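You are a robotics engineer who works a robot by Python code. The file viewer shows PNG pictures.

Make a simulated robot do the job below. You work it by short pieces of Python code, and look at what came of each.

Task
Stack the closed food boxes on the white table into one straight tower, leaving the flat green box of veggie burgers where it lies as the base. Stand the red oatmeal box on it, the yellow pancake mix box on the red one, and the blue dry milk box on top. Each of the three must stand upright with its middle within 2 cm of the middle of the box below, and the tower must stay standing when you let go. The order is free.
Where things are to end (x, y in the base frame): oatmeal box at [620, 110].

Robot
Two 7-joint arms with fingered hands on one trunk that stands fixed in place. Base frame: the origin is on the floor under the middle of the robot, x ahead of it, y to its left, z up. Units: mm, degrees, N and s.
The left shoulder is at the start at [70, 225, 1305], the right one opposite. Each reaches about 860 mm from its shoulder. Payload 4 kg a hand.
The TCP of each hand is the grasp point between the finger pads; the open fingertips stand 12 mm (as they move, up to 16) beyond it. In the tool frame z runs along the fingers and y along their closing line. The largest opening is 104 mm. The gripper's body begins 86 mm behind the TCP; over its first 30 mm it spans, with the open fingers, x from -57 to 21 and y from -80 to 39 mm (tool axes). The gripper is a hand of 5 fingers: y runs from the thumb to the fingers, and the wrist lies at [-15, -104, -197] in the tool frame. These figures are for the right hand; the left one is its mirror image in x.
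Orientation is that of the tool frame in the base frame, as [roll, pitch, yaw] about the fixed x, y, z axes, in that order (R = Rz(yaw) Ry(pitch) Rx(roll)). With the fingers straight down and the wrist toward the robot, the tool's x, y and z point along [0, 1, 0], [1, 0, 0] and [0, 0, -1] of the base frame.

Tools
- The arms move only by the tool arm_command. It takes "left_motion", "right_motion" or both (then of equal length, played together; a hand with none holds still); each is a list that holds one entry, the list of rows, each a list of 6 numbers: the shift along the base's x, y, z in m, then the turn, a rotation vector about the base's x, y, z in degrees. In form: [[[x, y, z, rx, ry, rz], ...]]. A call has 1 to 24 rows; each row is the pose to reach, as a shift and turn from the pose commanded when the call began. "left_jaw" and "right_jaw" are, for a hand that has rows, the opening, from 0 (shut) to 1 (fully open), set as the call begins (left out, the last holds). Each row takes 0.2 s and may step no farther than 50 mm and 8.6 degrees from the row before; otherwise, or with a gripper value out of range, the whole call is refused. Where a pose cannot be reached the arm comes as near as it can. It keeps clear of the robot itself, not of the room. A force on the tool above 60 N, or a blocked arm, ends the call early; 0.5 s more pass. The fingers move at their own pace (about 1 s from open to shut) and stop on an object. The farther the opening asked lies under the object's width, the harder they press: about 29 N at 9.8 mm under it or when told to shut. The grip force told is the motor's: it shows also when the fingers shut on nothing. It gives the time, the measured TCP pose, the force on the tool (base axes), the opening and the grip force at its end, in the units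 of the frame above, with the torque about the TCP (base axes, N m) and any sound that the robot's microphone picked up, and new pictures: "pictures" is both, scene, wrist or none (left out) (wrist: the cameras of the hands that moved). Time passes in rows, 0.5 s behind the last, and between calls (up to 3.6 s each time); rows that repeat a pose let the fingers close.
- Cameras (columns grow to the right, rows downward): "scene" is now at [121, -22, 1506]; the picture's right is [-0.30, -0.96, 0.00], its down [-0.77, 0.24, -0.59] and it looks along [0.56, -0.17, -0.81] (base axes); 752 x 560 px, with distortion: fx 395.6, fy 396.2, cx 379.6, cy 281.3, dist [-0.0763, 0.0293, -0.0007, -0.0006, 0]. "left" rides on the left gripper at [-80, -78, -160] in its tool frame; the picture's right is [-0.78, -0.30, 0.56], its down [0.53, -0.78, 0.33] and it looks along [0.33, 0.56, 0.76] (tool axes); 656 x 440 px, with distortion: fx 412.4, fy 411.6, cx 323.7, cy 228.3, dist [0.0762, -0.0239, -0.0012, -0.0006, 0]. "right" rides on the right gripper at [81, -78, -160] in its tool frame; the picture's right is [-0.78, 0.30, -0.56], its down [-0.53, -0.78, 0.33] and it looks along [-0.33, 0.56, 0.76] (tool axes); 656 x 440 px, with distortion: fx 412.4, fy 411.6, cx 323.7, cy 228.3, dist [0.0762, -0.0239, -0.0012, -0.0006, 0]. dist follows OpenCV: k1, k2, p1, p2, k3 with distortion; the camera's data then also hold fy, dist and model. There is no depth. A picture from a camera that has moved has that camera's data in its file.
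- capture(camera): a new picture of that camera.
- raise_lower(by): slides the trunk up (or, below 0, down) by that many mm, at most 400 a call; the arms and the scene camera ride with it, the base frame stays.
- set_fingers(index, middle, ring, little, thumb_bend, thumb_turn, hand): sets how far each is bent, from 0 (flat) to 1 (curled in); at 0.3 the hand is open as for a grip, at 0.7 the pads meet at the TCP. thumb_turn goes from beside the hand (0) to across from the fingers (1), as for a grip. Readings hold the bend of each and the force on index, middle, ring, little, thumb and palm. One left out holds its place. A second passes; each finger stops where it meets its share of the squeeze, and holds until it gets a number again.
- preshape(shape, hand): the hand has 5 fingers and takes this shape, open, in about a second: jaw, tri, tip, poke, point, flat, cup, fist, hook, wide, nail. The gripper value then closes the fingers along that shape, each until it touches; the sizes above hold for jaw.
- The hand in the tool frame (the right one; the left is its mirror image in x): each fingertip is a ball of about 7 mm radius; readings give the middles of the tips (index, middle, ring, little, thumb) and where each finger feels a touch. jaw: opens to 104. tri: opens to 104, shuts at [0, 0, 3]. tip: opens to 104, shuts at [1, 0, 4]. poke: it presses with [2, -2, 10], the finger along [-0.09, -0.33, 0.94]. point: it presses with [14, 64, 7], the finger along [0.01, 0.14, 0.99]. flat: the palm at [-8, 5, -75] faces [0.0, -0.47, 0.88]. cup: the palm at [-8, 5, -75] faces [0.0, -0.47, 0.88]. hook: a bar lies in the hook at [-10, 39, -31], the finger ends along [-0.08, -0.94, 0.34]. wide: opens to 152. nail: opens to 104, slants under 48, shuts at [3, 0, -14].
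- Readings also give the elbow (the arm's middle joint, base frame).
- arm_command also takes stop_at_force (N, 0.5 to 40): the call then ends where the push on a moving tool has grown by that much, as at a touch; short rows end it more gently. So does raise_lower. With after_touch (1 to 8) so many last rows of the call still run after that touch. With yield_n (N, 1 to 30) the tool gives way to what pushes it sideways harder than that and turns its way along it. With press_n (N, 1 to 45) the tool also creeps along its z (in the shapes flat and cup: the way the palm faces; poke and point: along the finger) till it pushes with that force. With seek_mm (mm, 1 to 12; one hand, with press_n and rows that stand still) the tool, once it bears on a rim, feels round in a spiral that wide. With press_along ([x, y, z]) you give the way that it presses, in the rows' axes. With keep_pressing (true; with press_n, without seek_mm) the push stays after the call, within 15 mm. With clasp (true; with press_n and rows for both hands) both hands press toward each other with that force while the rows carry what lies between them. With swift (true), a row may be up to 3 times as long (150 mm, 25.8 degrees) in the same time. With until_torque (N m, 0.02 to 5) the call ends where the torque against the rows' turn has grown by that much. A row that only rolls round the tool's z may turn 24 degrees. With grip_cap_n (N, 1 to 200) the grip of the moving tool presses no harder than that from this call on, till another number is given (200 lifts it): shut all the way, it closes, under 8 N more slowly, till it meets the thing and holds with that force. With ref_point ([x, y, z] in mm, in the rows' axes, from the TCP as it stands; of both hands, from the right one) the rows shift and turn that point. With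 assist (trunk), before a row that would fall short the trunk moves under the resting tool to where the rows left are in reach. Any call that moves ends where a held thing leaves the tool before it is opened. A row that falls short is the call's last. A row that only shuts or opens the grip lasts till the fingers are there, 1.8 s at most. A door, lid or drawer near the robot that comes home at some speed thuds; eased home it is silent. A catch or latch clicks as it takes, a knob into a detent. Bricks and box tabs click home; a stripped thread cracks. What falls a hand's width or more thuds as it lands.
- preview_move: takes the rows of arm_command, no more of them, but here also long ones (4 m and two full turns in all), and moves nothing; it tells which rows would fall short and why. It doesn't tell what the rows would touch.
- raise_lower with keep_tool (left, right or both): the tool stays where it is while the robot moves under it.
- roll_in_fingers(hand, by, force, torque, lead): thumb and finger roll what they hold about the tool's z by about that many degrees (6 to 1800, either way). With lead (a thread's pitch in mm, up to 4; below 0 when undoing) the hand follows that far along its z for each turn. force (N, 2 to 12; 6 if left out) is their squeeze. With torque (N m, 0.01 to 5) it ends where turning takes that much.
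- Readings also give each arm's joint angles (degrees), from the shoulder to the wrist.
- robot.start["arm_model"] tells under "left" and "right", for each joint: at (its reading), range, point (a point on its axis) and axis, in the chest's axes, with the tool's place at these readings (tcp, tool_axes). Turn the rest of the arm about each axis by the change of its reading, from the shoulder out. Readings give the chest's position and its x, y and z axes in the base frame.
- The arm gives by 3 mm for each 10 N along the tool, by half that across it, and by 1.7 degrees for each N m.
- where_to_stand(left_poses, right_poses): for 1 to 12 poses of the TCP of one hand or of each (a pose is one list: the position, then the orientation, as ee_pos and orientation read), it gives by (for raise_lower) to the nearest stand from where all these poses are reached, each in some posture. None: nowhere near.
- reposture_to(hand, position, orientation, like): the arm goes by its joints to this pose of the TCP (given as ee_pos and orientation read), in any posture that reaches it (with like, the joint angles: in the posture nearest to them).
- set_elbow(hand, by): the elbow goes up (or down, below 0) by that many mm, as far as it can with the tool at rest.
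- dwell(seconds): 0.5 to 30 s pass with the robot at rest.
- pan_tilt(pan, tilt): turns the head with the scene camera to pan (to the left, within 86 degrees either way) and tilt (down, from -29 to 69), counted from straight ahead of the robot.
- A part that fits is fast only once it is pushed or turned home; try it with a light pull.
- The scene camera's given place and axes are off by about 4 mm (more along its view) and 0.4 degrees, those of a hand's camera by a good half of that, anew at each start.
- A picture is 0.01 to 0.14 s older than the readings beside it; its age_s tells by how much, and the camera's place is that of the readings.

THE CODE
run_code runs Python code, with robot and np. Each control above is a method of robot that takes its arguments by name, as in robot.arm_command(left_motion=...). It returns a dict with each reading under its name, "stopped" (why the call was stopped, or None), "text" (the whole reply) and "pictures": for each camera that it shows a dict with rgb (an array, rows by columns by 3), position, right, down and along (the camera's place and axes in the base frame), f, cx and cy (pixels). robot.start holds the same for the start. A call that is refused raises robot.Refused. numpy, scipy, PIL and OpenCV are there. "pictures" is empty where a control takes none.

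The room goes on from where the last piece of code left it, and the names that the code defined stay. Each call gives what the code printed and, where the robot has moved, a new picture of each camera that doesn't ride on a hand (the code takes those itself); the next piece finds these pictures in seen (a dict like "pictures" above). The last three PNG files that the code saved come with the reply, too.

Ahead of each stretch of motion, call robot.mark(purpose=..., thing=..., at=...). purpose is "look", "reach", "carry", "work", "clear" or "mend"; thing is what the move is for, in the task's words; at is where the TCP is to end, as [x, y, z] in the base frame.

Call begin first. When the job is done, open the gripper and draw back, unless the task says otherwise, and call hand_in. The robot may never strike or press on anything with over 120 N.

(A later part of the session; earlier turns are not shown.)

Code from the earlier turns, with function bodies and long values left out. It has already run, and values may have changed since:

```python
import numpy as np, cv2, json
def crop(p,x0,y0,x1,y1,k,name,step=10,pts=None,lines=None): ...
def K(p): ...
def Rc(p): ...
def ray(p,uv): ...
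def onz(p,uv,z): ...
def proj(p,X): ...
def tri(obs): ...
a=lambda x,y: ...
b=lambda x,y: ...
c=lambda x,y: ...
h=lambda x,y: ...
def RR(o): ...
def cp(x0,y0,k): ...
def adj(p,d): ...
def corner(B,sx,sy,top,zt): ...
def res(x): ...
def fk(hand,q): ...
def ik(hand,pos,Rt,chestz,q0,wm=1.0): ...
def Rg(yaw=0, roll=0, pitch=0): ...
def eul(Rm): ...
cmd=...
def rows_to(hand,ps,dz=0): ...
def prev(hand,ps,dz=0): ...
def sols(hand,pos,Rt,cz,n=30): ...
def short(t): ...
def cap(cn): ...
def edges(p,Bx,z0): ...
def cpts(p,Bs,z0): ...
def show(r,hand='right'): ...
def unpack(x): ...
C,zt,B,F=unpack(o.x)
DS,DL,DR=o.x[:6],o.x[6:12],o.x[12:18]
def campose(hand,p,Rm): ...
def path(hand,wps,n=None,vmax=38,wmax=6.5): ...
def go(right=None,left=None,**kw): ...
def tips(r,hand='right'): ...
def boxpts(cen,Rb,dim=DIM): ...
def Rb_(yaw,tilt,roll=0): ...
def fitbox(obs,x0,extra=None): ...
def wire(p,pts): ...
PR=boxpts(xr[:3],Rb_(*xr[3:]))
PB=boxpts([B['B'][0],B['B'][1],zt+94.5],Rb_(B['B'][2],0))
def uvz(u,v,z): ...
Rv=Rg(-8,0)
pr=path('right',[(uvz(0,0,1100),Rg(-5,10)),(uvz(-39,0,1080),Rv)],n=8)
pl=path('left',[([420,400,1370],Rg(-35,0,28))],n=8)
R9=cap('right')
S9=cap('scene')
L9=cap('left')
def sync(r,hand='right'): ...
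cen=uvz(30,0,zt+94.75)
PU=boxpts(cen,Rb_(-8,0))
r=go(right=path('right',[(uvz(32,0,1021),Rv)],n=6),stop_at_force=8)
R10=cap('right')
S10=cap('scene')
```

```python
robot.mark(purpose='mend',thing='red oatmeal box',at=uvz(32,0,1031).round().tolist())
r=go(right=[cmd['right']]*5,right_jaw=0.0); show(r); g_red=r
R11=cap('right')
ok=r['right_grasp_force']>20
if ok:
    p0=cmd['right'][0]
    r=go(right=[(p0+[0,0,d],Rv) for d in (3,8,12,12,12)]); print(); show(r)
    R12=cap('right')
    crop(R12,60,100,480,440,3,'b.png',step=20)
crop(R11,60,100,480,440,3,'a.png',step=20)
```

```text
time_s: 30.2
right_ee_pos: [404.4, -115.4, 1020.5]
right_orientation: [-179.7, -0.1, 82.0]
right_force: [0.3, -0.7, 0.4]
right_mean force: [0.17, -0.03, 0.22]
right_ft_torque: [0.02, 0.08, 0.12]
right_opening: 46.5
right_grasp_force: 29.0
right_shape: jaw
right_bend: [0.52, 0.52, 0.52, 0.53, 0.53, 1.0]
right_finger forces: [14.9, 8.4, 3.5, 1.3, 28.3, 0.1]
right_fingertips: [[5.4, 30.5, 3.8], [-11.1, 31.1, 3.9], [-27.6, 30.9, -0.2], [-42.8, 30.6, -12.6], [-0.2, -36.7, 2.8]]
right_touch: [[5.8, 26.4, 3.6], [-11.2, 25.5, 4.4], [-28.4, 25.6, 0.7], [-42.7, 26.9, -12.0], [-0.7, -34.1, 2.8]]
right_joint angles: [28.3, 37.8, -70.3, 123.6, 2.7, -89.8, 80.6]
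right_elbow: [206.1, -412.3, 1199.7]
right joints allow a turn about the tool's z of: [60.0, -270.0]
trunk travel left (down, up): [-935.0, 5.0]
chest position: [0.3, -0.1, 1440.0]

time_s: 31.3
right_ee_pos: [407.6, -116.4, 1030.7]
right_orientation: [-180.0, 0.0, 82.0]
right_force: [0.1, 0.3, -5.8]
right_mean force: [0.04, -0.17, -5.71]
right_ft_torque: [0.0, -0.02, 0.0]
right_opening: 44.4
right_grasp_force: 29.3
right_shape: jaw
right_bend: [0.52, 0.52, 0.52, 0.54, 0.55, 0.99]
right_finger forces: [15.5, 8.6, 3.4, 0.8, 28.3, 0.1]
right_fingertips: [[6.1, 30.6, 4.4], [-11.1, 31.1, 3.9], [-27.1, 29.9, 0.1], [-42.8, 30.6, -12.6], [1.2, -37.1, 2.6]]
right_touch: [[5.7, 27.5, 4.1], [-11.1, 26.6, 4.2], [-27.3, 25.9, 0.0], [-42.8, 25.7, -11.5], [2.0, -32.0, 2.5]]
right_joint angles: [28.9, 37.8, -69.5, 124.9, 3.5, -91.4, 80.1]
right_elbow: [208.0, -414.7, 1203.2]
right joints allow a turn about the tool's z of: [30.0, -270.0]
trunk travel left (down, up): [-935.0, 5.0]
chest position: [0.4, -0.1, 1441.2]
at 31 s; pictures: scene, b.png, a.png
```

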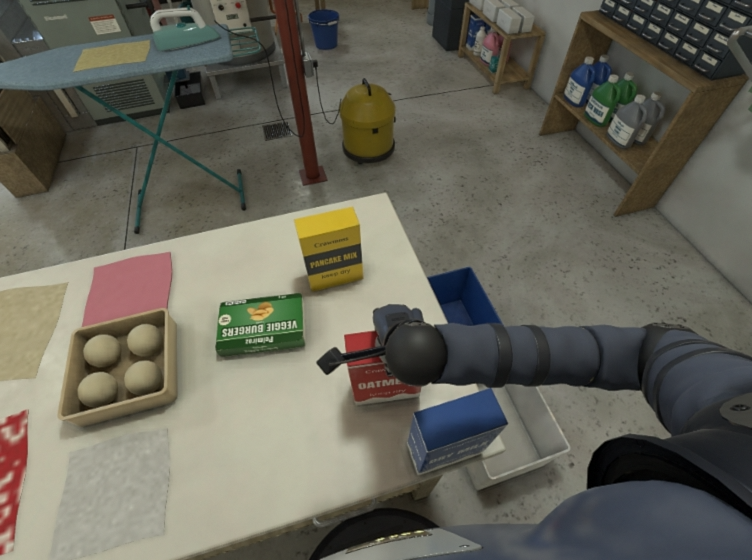

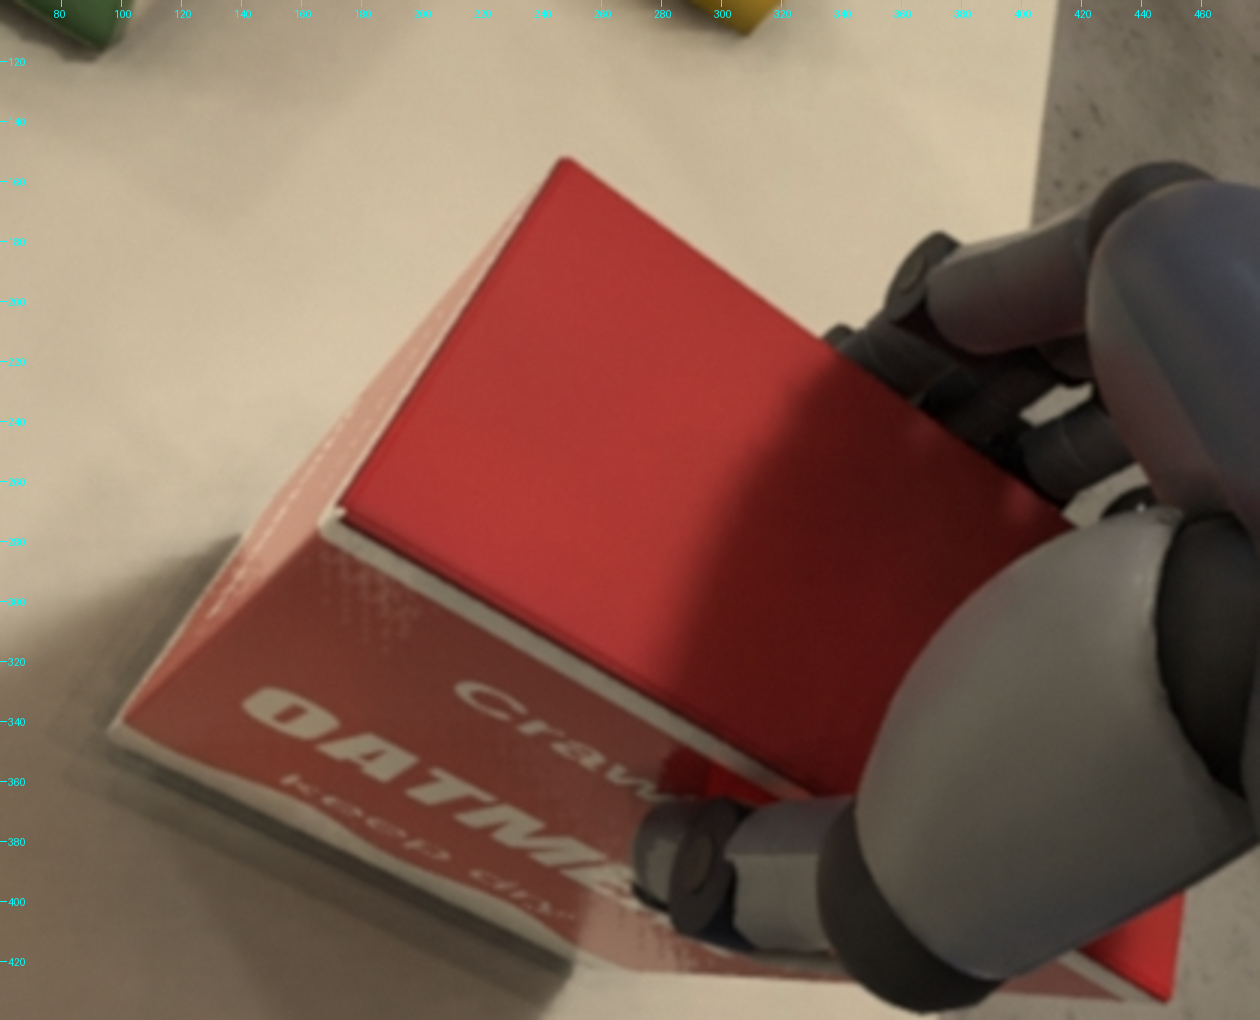

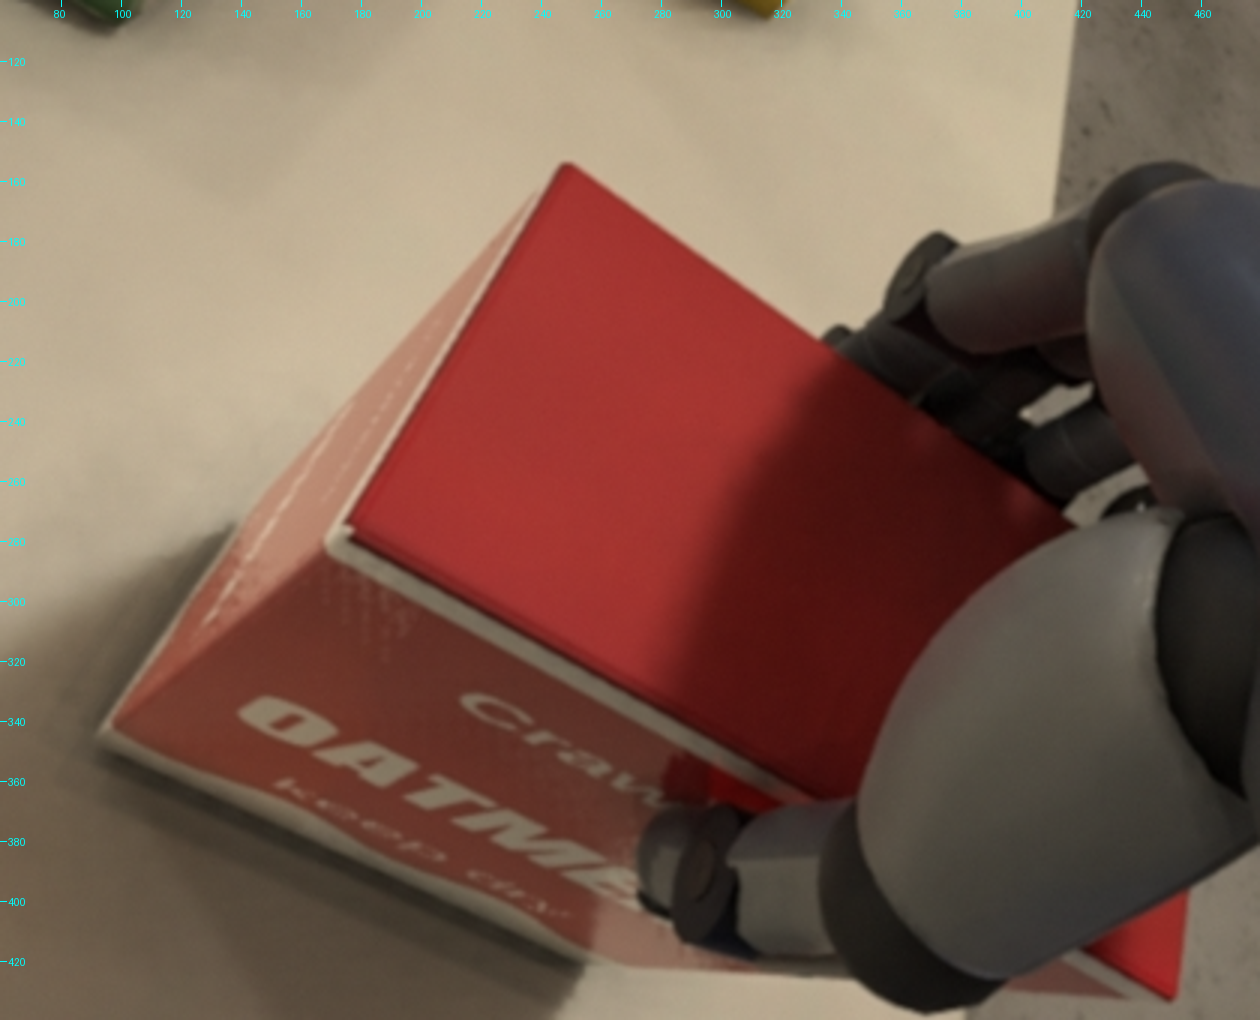

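```python
robot.mark(purpose='carry',thing='red oatmeal box',at=[629,106,1054])
pr=path('right',[([475,-30,1040],Rg(-8,0))],vmax=28)
r=go(right=pr); show(r)
R13=cap('right')
crop(R13,60,100,480,440,3,'a.png',step=20)
```

```text
time_s: 33.0
right_ee_pos: [475.8, -28.2, 1038.5]
right_orientation: [-180.0, 0.0, 82.0]
right_force: [0.7, 0.1, -4.9]
right_ft_torque: [0.01, 0.01, -0.01]
right_opening: 44.5
right_grasp_force: 28.8
right_shape: jaw
right_bend: [0.52, 0.52, 0.52, 0.54, 0.55, 1.0]
right_finger forces: [15.1, 8.9, 4.4, 1.8, 30.1, 0.1]
right_fingertips: [[6.1, 30.6, 4.4], [-11.1, 31.1, 3.9], [-27.1, 29.9, 0.1], [-41.0, 30.7, -11.7], [-0.5, -36.6, 3.0]]
right_touch: [[6.0, 27.3, 4.3], [-11.0, 25.9, 3.8], [-27.0, 25.7, -0.2], [-41.9, 25.8, -11.9], [0.2, -31.6, 3.1]]
right_joint angles: [37.7, 20.0, -69.5, 107.3, 6.3, -93.5, 76.9]
right_elbow: [270.9, -321.3, 1194.0]
right joints allow a turn about the tool's z of: [40.0, -240.0]
trunk travel left (down, up): [-935.0, 5.0]
chest position: [0.3, -0.0, 1441.1]
at 33 s; pictures: scene, a.png
```

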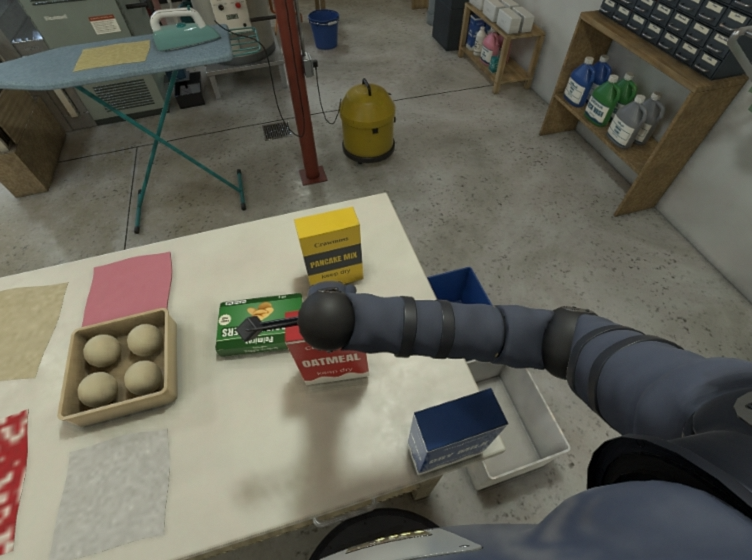

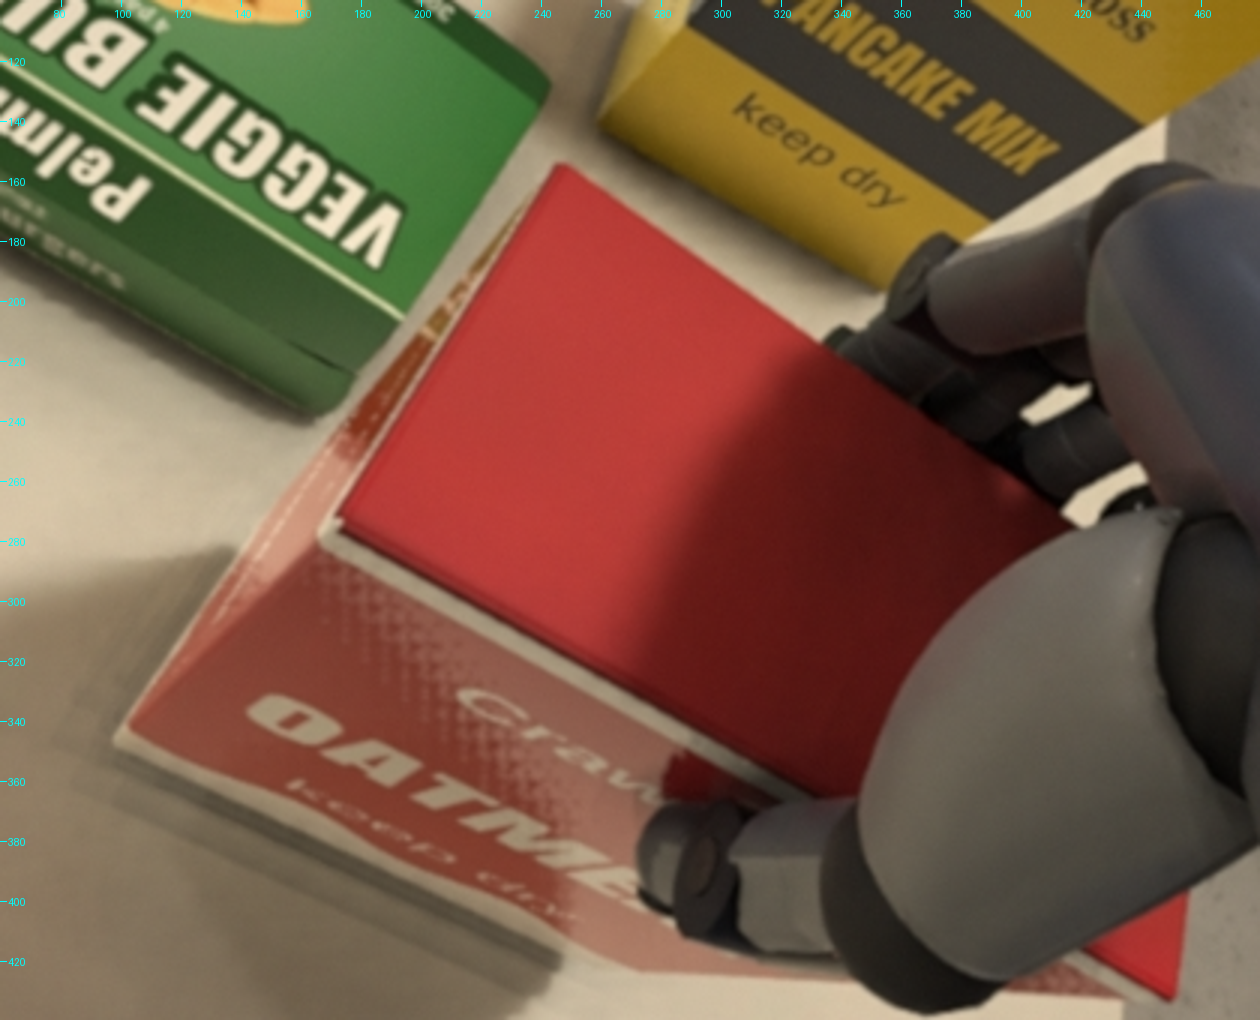

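```python
q3=cp(60,100,3)
def inhand(p,cs,rd,x0):
    pa=adj(p,DR); x,rs=fitbox([(pa,k,uv) for k,uv in cs.items()],x0)
    return x,rs,x[:3]-np.array(rd['right_ee_pos'])
for nm,p,cs,tcp in [('R11',R11,{(1,1,1):q3(567,159),(-1,1,1):q3(343,527),(-1,1,0):q3(97,738),(-1,-1,1):q3(1175,1002),(-1,-1,0):q3(628,967)},[404.4,-115.4,1020.5]),
   ('R12',R12,{(1,1,1):q3(565,154),(-1,1,1):q3(336,510),(-1,1,0):q3(107,733),(-1,-1,1):q3(1170,1003),(-1,-1,0):q3(636,970)},[407.6,-116.4,1030.7]),
   ('R13',R13,{(1,1,1):q3(562,160),(-1,1,1):q3(336,521),(-1,1,0):q3(112,742),(-1,-1,1):q3(1174,1002),(-1,-1,0):q3(642,971)},[475.8,-28.2,1038.5])]:
    x,rs,d=inhand(p,cs,{'right_ee_pos':tcp},[tcp[0],tcp[1],tcp[2]-65,-8,0,0]); print(nm,x,d,rs)
```

```text
R11 [ 403.5 -115.1  952.6   -8.4   -0.2   -0.4] [ -0.9   0.3 -67.9] [  2.7  -2.6  -0.6   0.8   2.6   1.4  -0.3  -0.3 -19.3  -0.1]
R12 [ 406.  -117.6  963.    -9.6    0.2   -1.3] [ -1.6  -1.2 -67.7] [  3.4  -3.2  -0.7   0.9   2.5   1.1  -0.3  -0.4 -21.7  -0. ]
R13 [474.9 -31.  970.9  -9.    0.1  -1.7] [ -0.9  -2.8 -67.6] [  2.8  -2.4  -0.7   1.2   2.3   0.6  -0.2  -0.5 -21.4   0.2]
at 33 s; pictures: none, as the robot has not moved
```

```python
Rp=Rg(-7.8,1.6)
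pr=path('right',[([490,-12,1068],Rg(-8,0.5)),([560,52,1082],Rg(-8,1.2)),([625,109,1068],Rp)],vmax=30)
print(np.array([p for p,_ in pr]),short(prev('right',pr)))
r=go(right=pr); show(r)
R14=cap('right'); S14=cap('scene'); L14=cap('left')
PG=boxpts([B['G'][0],B['G'][1],zt+17],Rb_(B['G'][2],0),np.array([122.7,188.1,34]))
PH=boxpts(np.array(r['right_ee_pos'])+[-1,-1,-67.6],Rb_(-8.8,0))
crop(R14,0,100,480,440,3,'a.png',step=20,lines=wire(adj(R14,DR),PH)+wire(adj(R14,DR),PG))
crop(S14,170,190,340,370,6,'b.png',lines=wire(adj(S14,DS),PH))
crop(L14,440,100,656,400,4,'c.png',step=20,lines=wire(adj(L14,DL),PH),pts=cpts(adj(L14,DL),[B['G'],B['Y']],zt))
```

```text
[[ 477.2  -27.1 1046.1]
 [ 484.8  -17.8 1062.7]
 [ 499.9   -1.8 1072.4]
 [ 520.2   16.9 1077.9]
 [ 542.7   36.7 1081.2]
 [ 564.2   55.8 1081.9]
 [ 585.    74.2 1079.8]
 [ 605.9   92.5 1074.8]
 [ 620.2  104.9 1069.9]
 [ 625.   109.  1068. ]] every row is in reach
time_s: 35.9
right_ee_pos: [624.1, 110.2, 1067.2]
right_orientation: [180.0, -1.4, 82.0]
right_force: [0.0, -0.5, -6.0]
right_ft_torque: [-0.03, 0.01, -0.01]
right_opening: 44.1
right_grasp_force: 29.2
right_shape: jaw
right_bend: [0.52, 0.52, 0.52, 0.54, 0.55, 1.0]
right_finger forces: [15.1, 8.5, 4.1, 2.5, 30.3, 0.0]
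right_fingertips: [[7.4, 30.1, 4.3], [-11.1, 31.1, 3.9], [-27.1, 29.9, 0.1], [-43.0, 30.6, -11.2], [-1.1, -36.5, 3.0]]
right_touch: [[5.4, 27.1, 3.9], [-9.9, 26.2, 4.0], [-26.6, 26.1, 0.5], [-43.2, 26.6, -12.4], [-0.2, -32.4, 3.6]]
right_joint angles: [60.4, -7.9, -74.9, 56.9, 20.1, -75.6, 74.8]
right_elbow: [353.7, -157.9, 1282.6]
right joints allow a turn about the tool's z of: [20.0, -100.0]
trunk travel left (down, up): [-935.0, 5.0]
chest position: [1.2, 0.2, 1439.2]
at 36 s; pictures: scene, a.png, b.png, c.png
```

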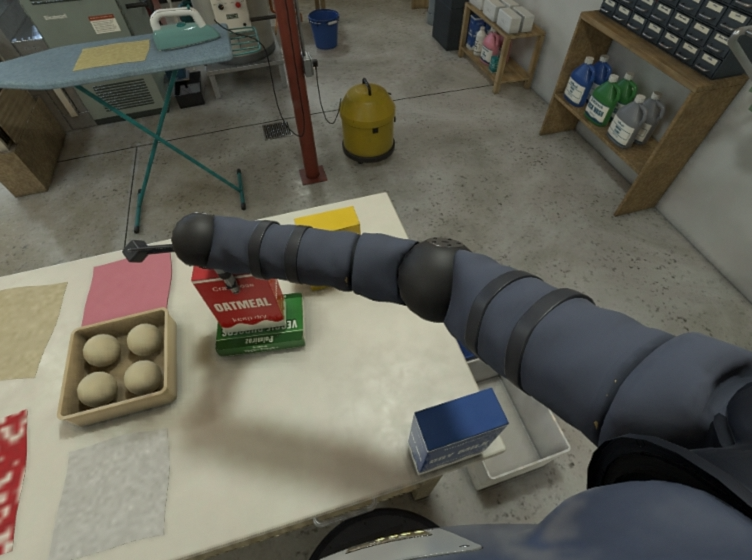

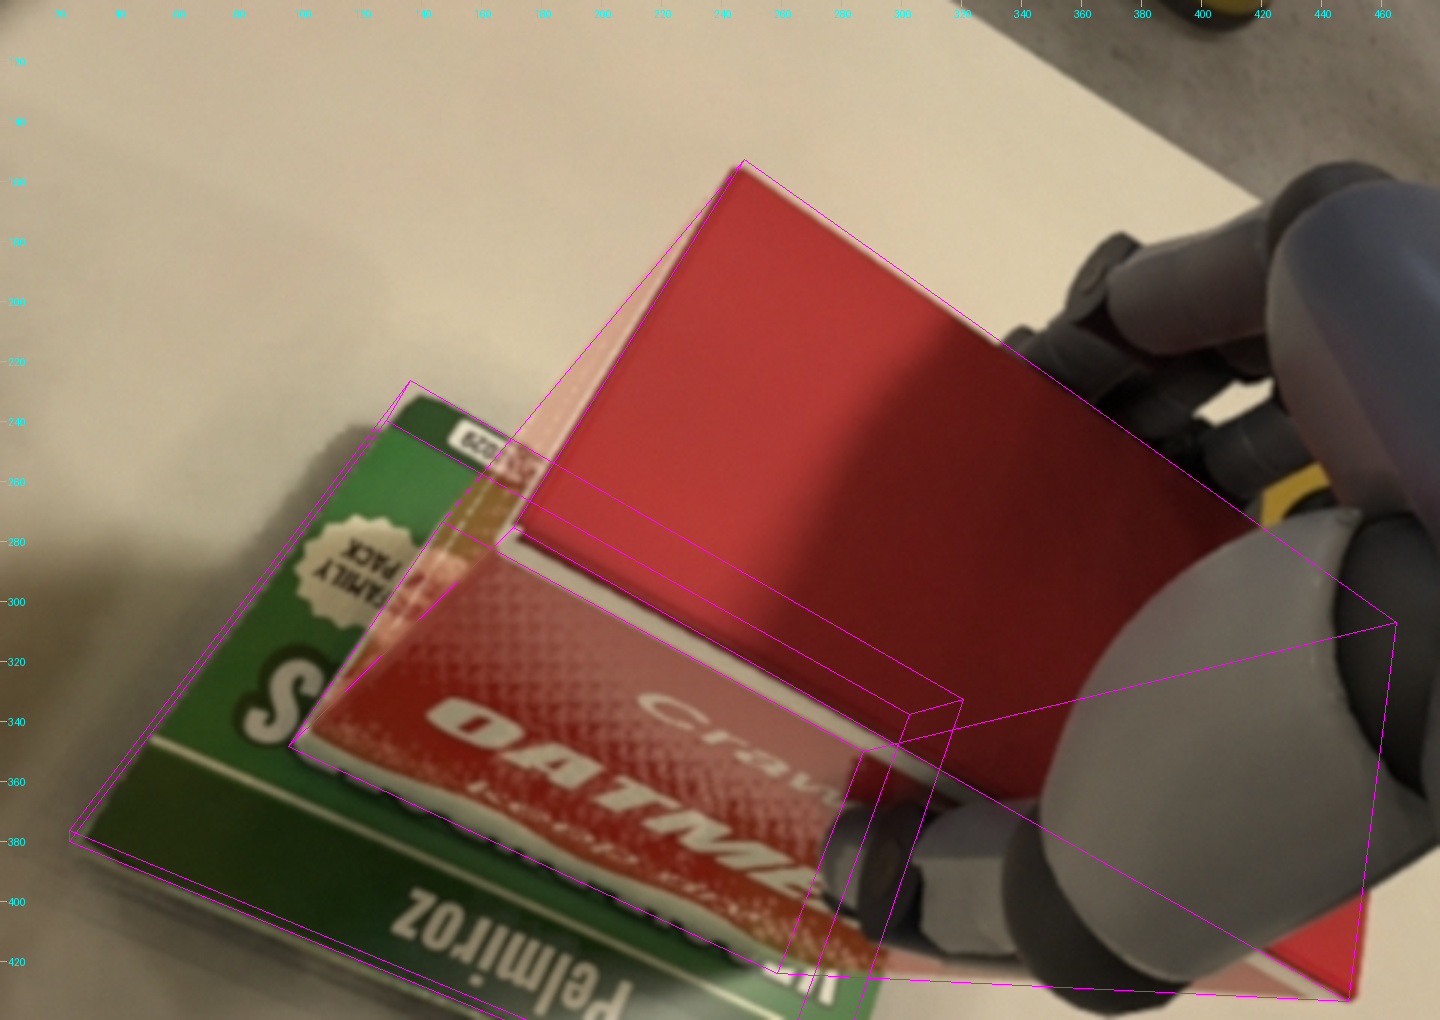

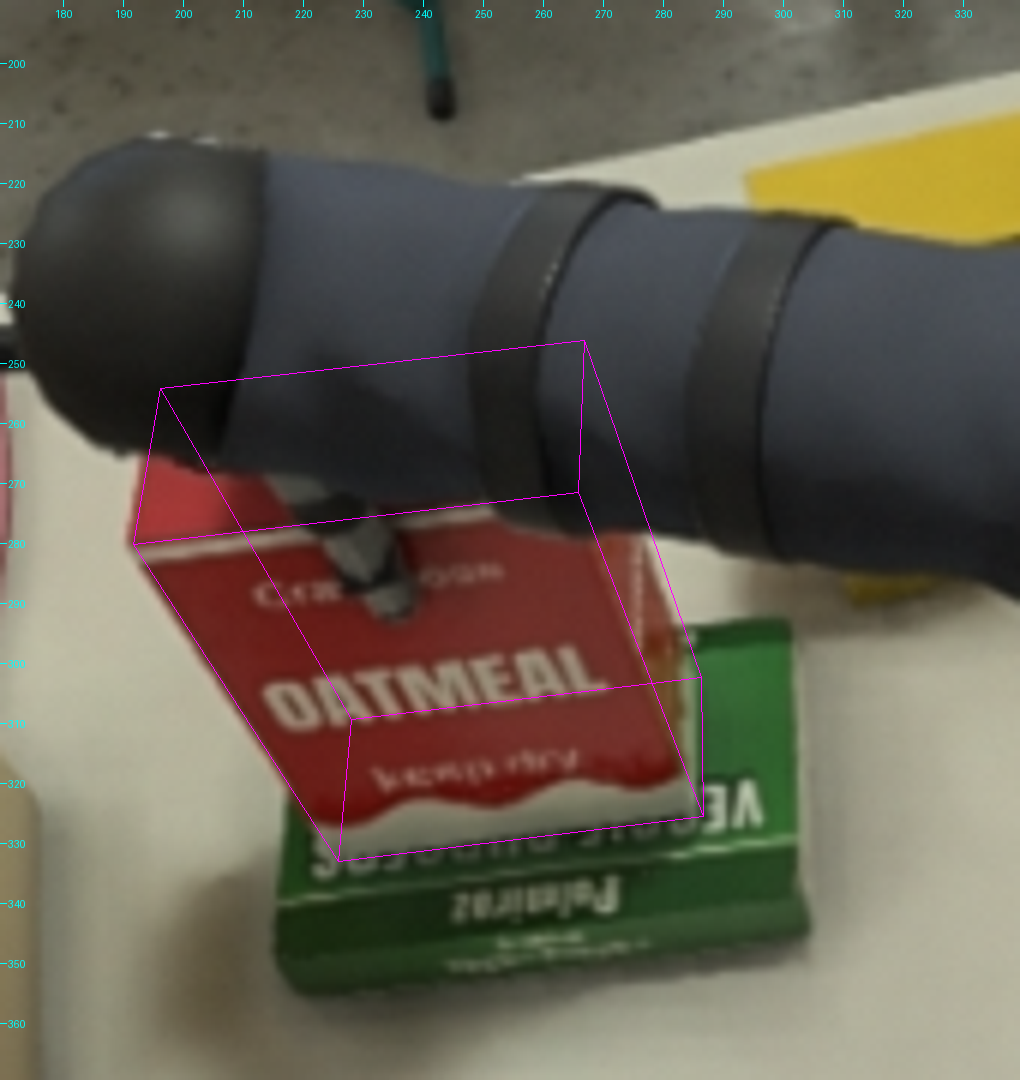

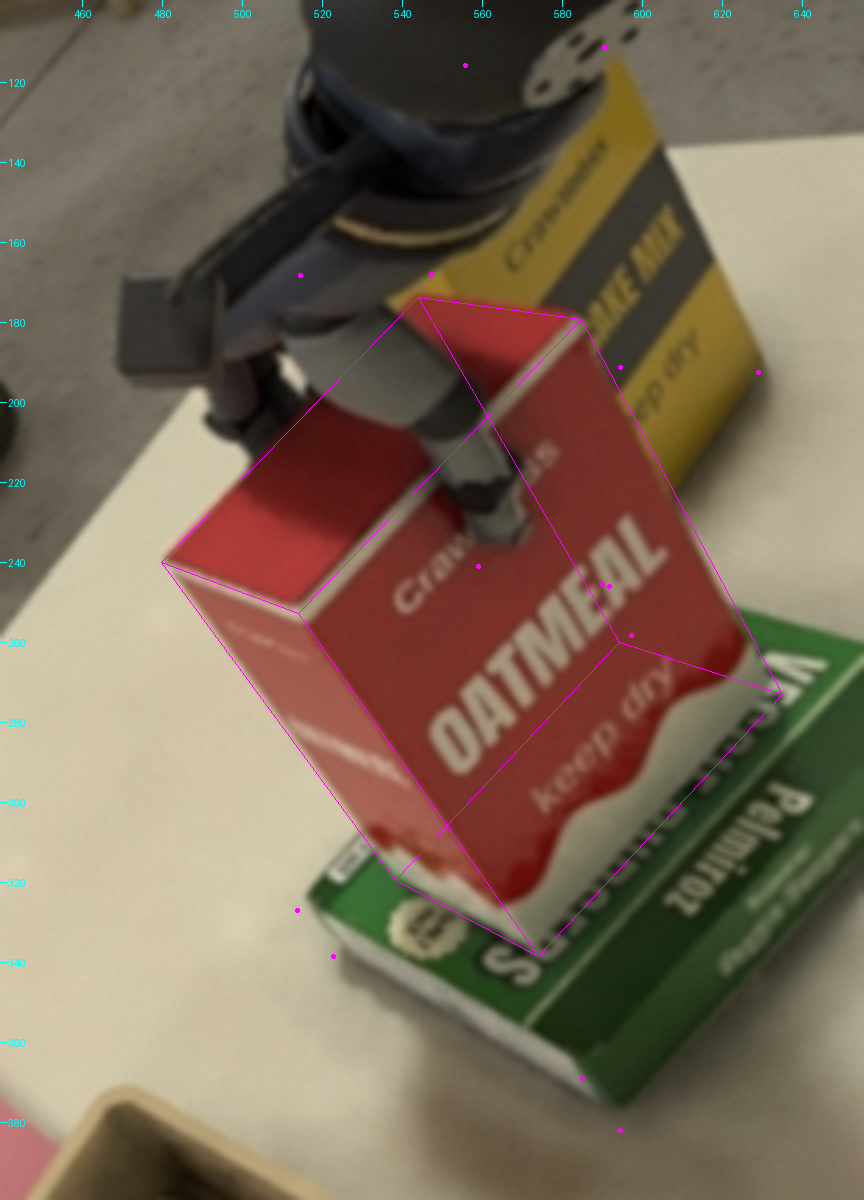

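```python
p0=cmd['right'][0].copy()
pr=[(p0+[0,-2*min(1,d/10),-d],Rp) for d in (4,8,11,13,15,17,19)]
r=go(right=pr,stop_at_force=4.5); show(r); pl_red=r
```

```text
time_s: 37.5
right_ee_pos: [625.6, 106.3, 1056.9]
right_orientation: [-179.9, -1.4, 82.0]
right_force: [-1.2, -0.5, -3.7]
right_ft_torque: [0.05, 0.09, 0.04]
right_opening: 44.0
right_grasp_force: 29.2
right_shape: jaw
right_bend: [0.52, 0.52, 0.52, 0.54, 0.55, 1.0]
right_finger forces: [14.9, 8.2, 4.1, 2.5, 30.0, 0.1]
right_fingertips: [[7.4, 30.1, 4.3], [-11.1, 31.1, 3.9], [-27.1, 29.9, 0.1], [-43.0, 30.6, -11.2], [-1.1, -36.5, 3.0]]
right_touch: [[6.1, 25.5, 4.3], [-9.7, 26.2, 4.5], [-27.2, 25.7, -0.7], [-42.6, 26.3, -11.5], [-1.6, -33.4, 3.3]]
right_joint angles: [63.9, -7.0, -83.3, 55.9, 27.0, -72.3, 79.4]
right_elbow: [363.9, -163.9, 1297.4]
right joints allow a turn about the tool's z of: [20.0, -90.0]
trunk travel left (down, up): [-935.0, 5.0]
chest position: [0.3, 0.3, 1439.0]
stopped in row 6 (right hand): the force on the tool changed by as much as was asked; the commanded pose now lies on the row's line, as far along as the tool got
at 38 s; pictures: scene
```

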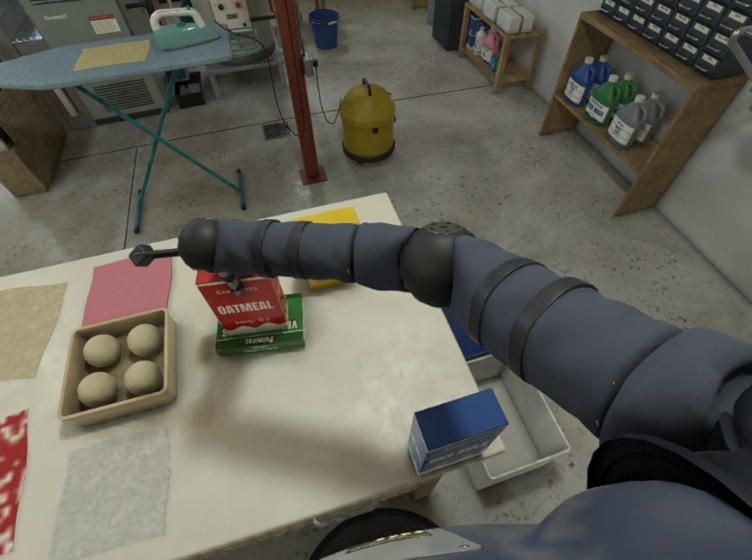

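```python
p0=cmd['right'][0].copy()
r=go(right=[(p0+[0,0,-2],Rp)]); print(r['right_ee_pos'],r['right_force'])
robot.mark(purpose='clear',thing='red oatmeal box',at=[640,80,1125])
r=go(right=[cmd['right']]*3,right_jaw=0.88); show(r)
R15=cap('right'); S15=cap('scene'); L15=cap('left')
PH=boxpts([624.5,106,894+94.75],Rb_(-8.8,0))
crop(R15,0,100,480,440,3,'a.png',step=20,lines=wire(adj(R15,DR),PH))
crop(L15,440,100,656,400,4,'c.png',step=20,lines=wire(adj(L15,DL),PH))
```

```text
[624.1, 105.8, 1056.3] [1.0, -1.0, -0.7]
time_s: 40.0
right_ee_pos: [623.8, 106.0, 1054.9]
right_orientation: [-179.9, -1.9, 82.4]
right_force: [0.1, 0.5, -0.6]
right_mean force: [0.37, -0.3, 0.18]
right_ft_torque: [0.01, 0.0, -0.01]
right_opening: 91.7
right_grasp_force: 0.1
right_shape: jaw
right_bend: [0.35, 0.35, 0.35, 0.36, 0.35, 0.98]
right_finger forces: [0.0, 0.0, 0.0, 0.0, 0.0, 0.1]
right_fingertips: [[6.3, 52.3, 4.5], [-11.3, 52.7, 4.2], [-27.9, 53.3, 1.5], [-43.1, 50.9, -15.5], [0.4, -54.5, 2.7]]
right_joint angles: [63.5, -6.8, -83.3, 56.0, 26.7, -71.4, 79.3]
right_elbow: [360.7, -165.9, 1297.4]
right joints allow a turn about the tool's z of: [20.0, -90.0]
trunk travel left (down, up): [-935.0, 5.0]
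chest position: [0.3, 0.3, 1439.2]
at 40 s; pictures: scene, a.png, c.png
```

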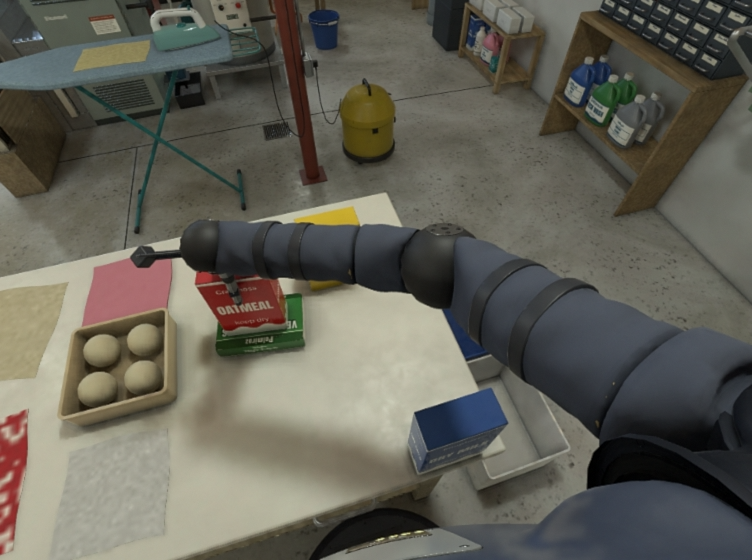

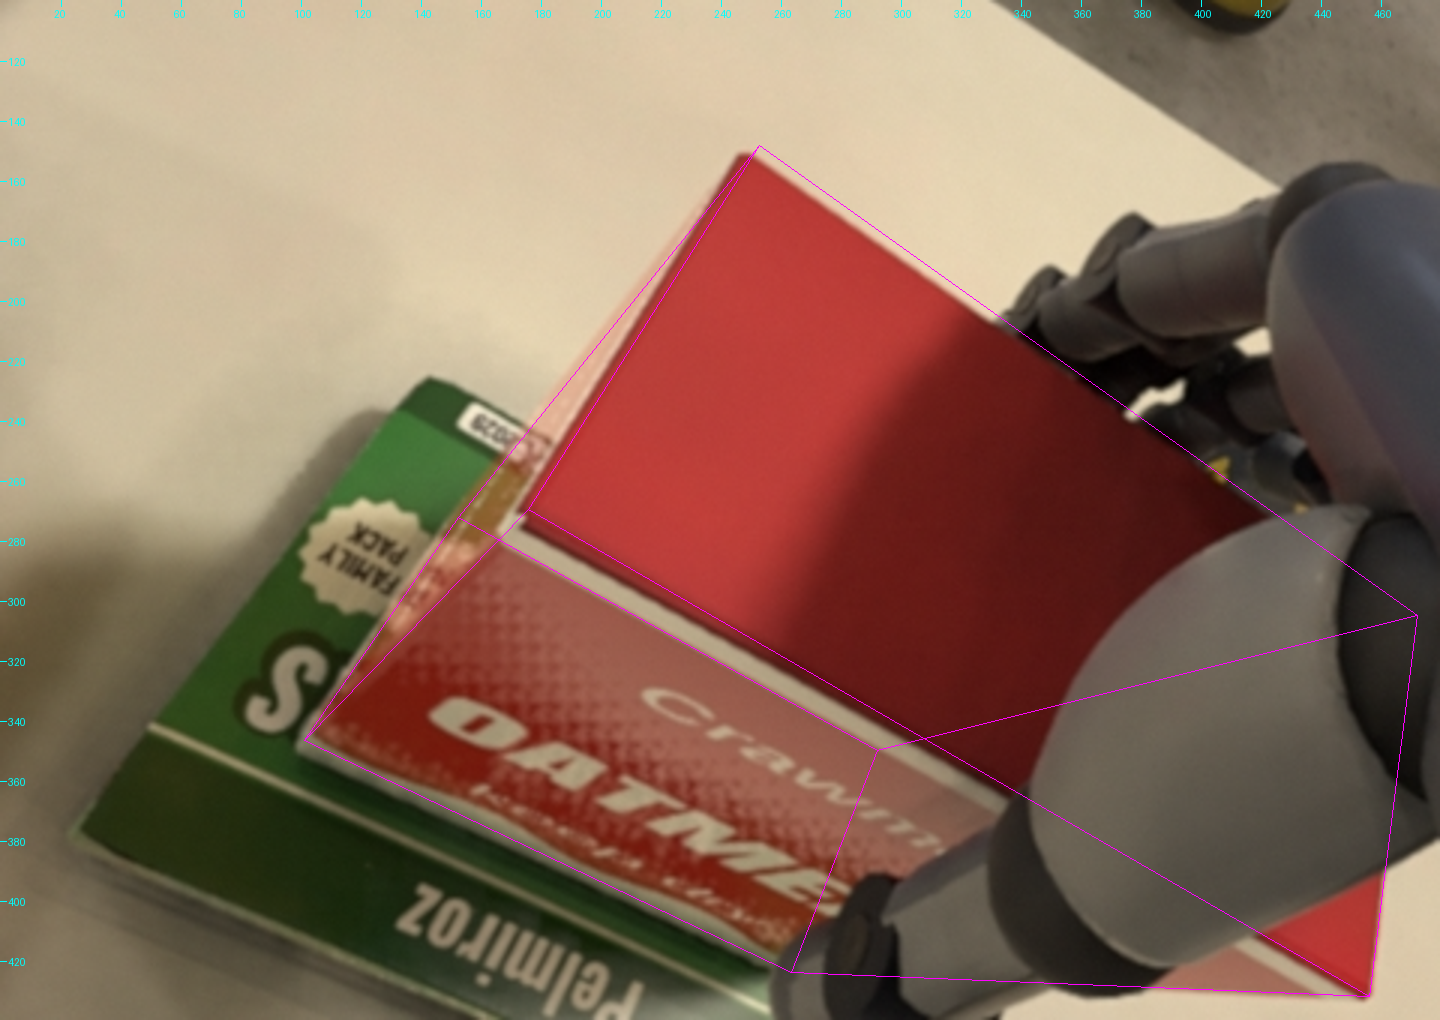

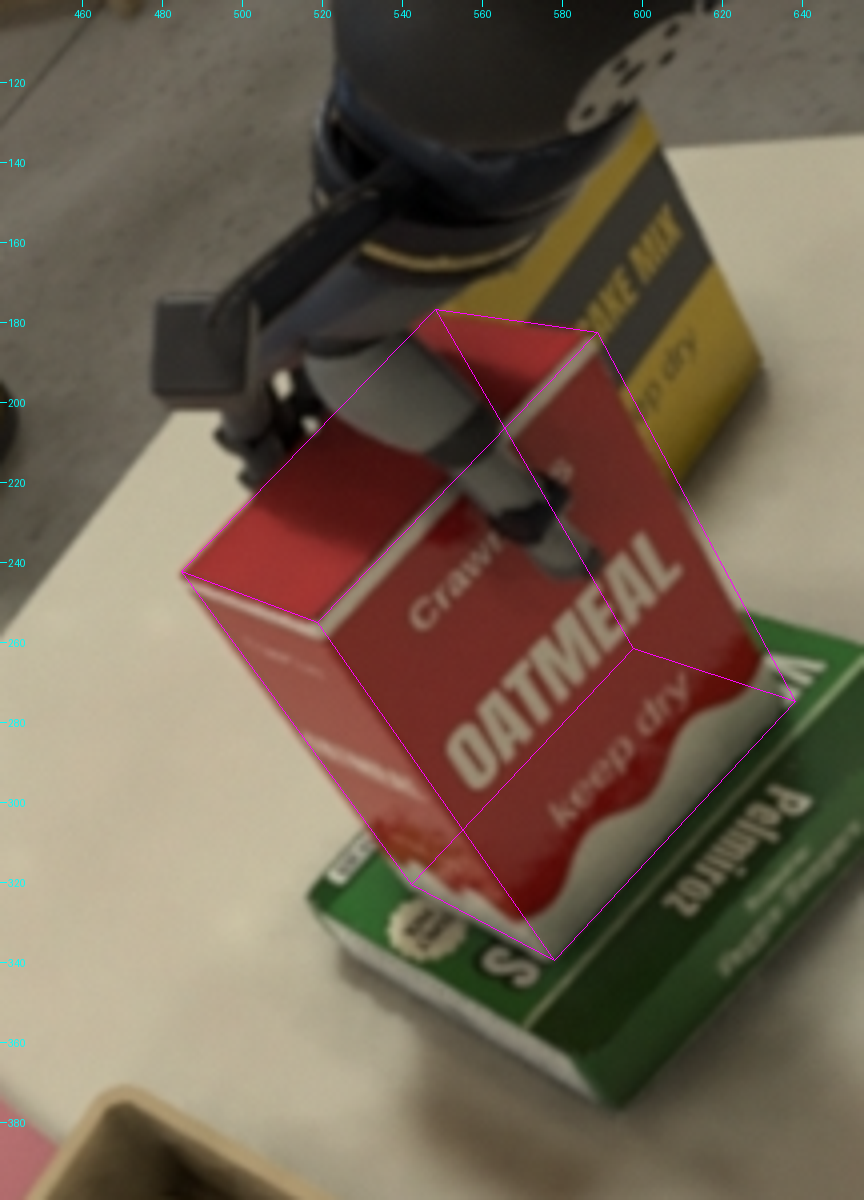

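```python
sync(r)
Ry=Rg(0.3,0)
pr=path('right',[([624,103,1105],Rg(-7.5,1)),([655,40,1128],Rg(-5,0.5)),([712,-68,1108],Ry),([722.5,-84,1070],Ry)],vmax=34)
rest=[([722.5,-84,1020],Ry),([715,-80,1150],Ry),([690,-50,1265],Rg(-3,0)),([625,107,1270],Rg(-8,1)),([625,107,1245],Rg(-8,1)),([625,100,1310],Rg(-8,1))]
print(np.array([p for p,_ in pr])); t=short(prev('right',pr+rest)); print(t)
if t.startswith('every'):
    robot.mark(purpose='reach',thing='yellow pancake mix box',at=[722,-84,1020])
    r=go(right=pr,right_jaw=0.85); show(r)
    R16=cap('right'); S16=cap('scene'); L16=cap('left')
    PY=boxpts([B['Y'][0],B['Y'][1],zt+95.5],Rb_(0.3,0))
    crop(R16,0,100,480,440,3,'a.png',step=20,lines=wire(adj(R16,DR),PY))
    crop(S16,170,190,400,370,5,'b.png',lines=wire(adj(S16,DS),PH))
```

```text
[[ 623.8  105.9 1064.4]
 [ 623.9  104.8 1089.8]
 [ 625.7   98.7 1111.1]
 [ 640.2   69.2 1123.8]
 [ 657.1   35.9 1128. ]
 [ 673.1    4.4 1126. ]
 [ 689.8  -27.9 1121.3]
 [ 704.8  -55.6 1113.8]
 [ 715.6  -73.8 1100.9]
 [ 721.   -82.  1078.3]
 [ 722.5  -84.  1070. ]]
every row is in reach
time_s: 42.6
right_ee_pos: [723.8, -84.8, 1070.1]
right_orientation: [179.9, 0.0, 90.4]
right_force: [0.2, 0.1, -0.6]
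right_ft_torque: [0.03, 0.02, -0.04]
right_opening: 90.3
right_grasp_force: 0.0
right_shape: jaw
right_bend: [0.36, 0.36, 0.36, 0.4, 0.35, 0.98]
right_finger forces: [0.1, 0.0, 0.1, 0.0, 0.0, 0.0]
right_fingertips: [[6.5, 51.7, 4.0], [-11.5, 50.3, 4.0], [-28.0, 52.3, 1.2], [-42.2, 49.2, -16.0], [-0.7, -52.0, 2.8]]
right_joint angles: [68.4, 13.3, -80.6, 53.7, 42.1, -54.4, 51.0]
right_elbow: [377.2, -282.9, 1323.3]
right joints allow a turn about the tool's z of: [50.0, -50.0]
trunk travel left (down, up): [-935.0, 5.0]
chest position: [1.1, 0.3, 1438.0]
at 43 s; pictures: scene, a.png, b.png
```

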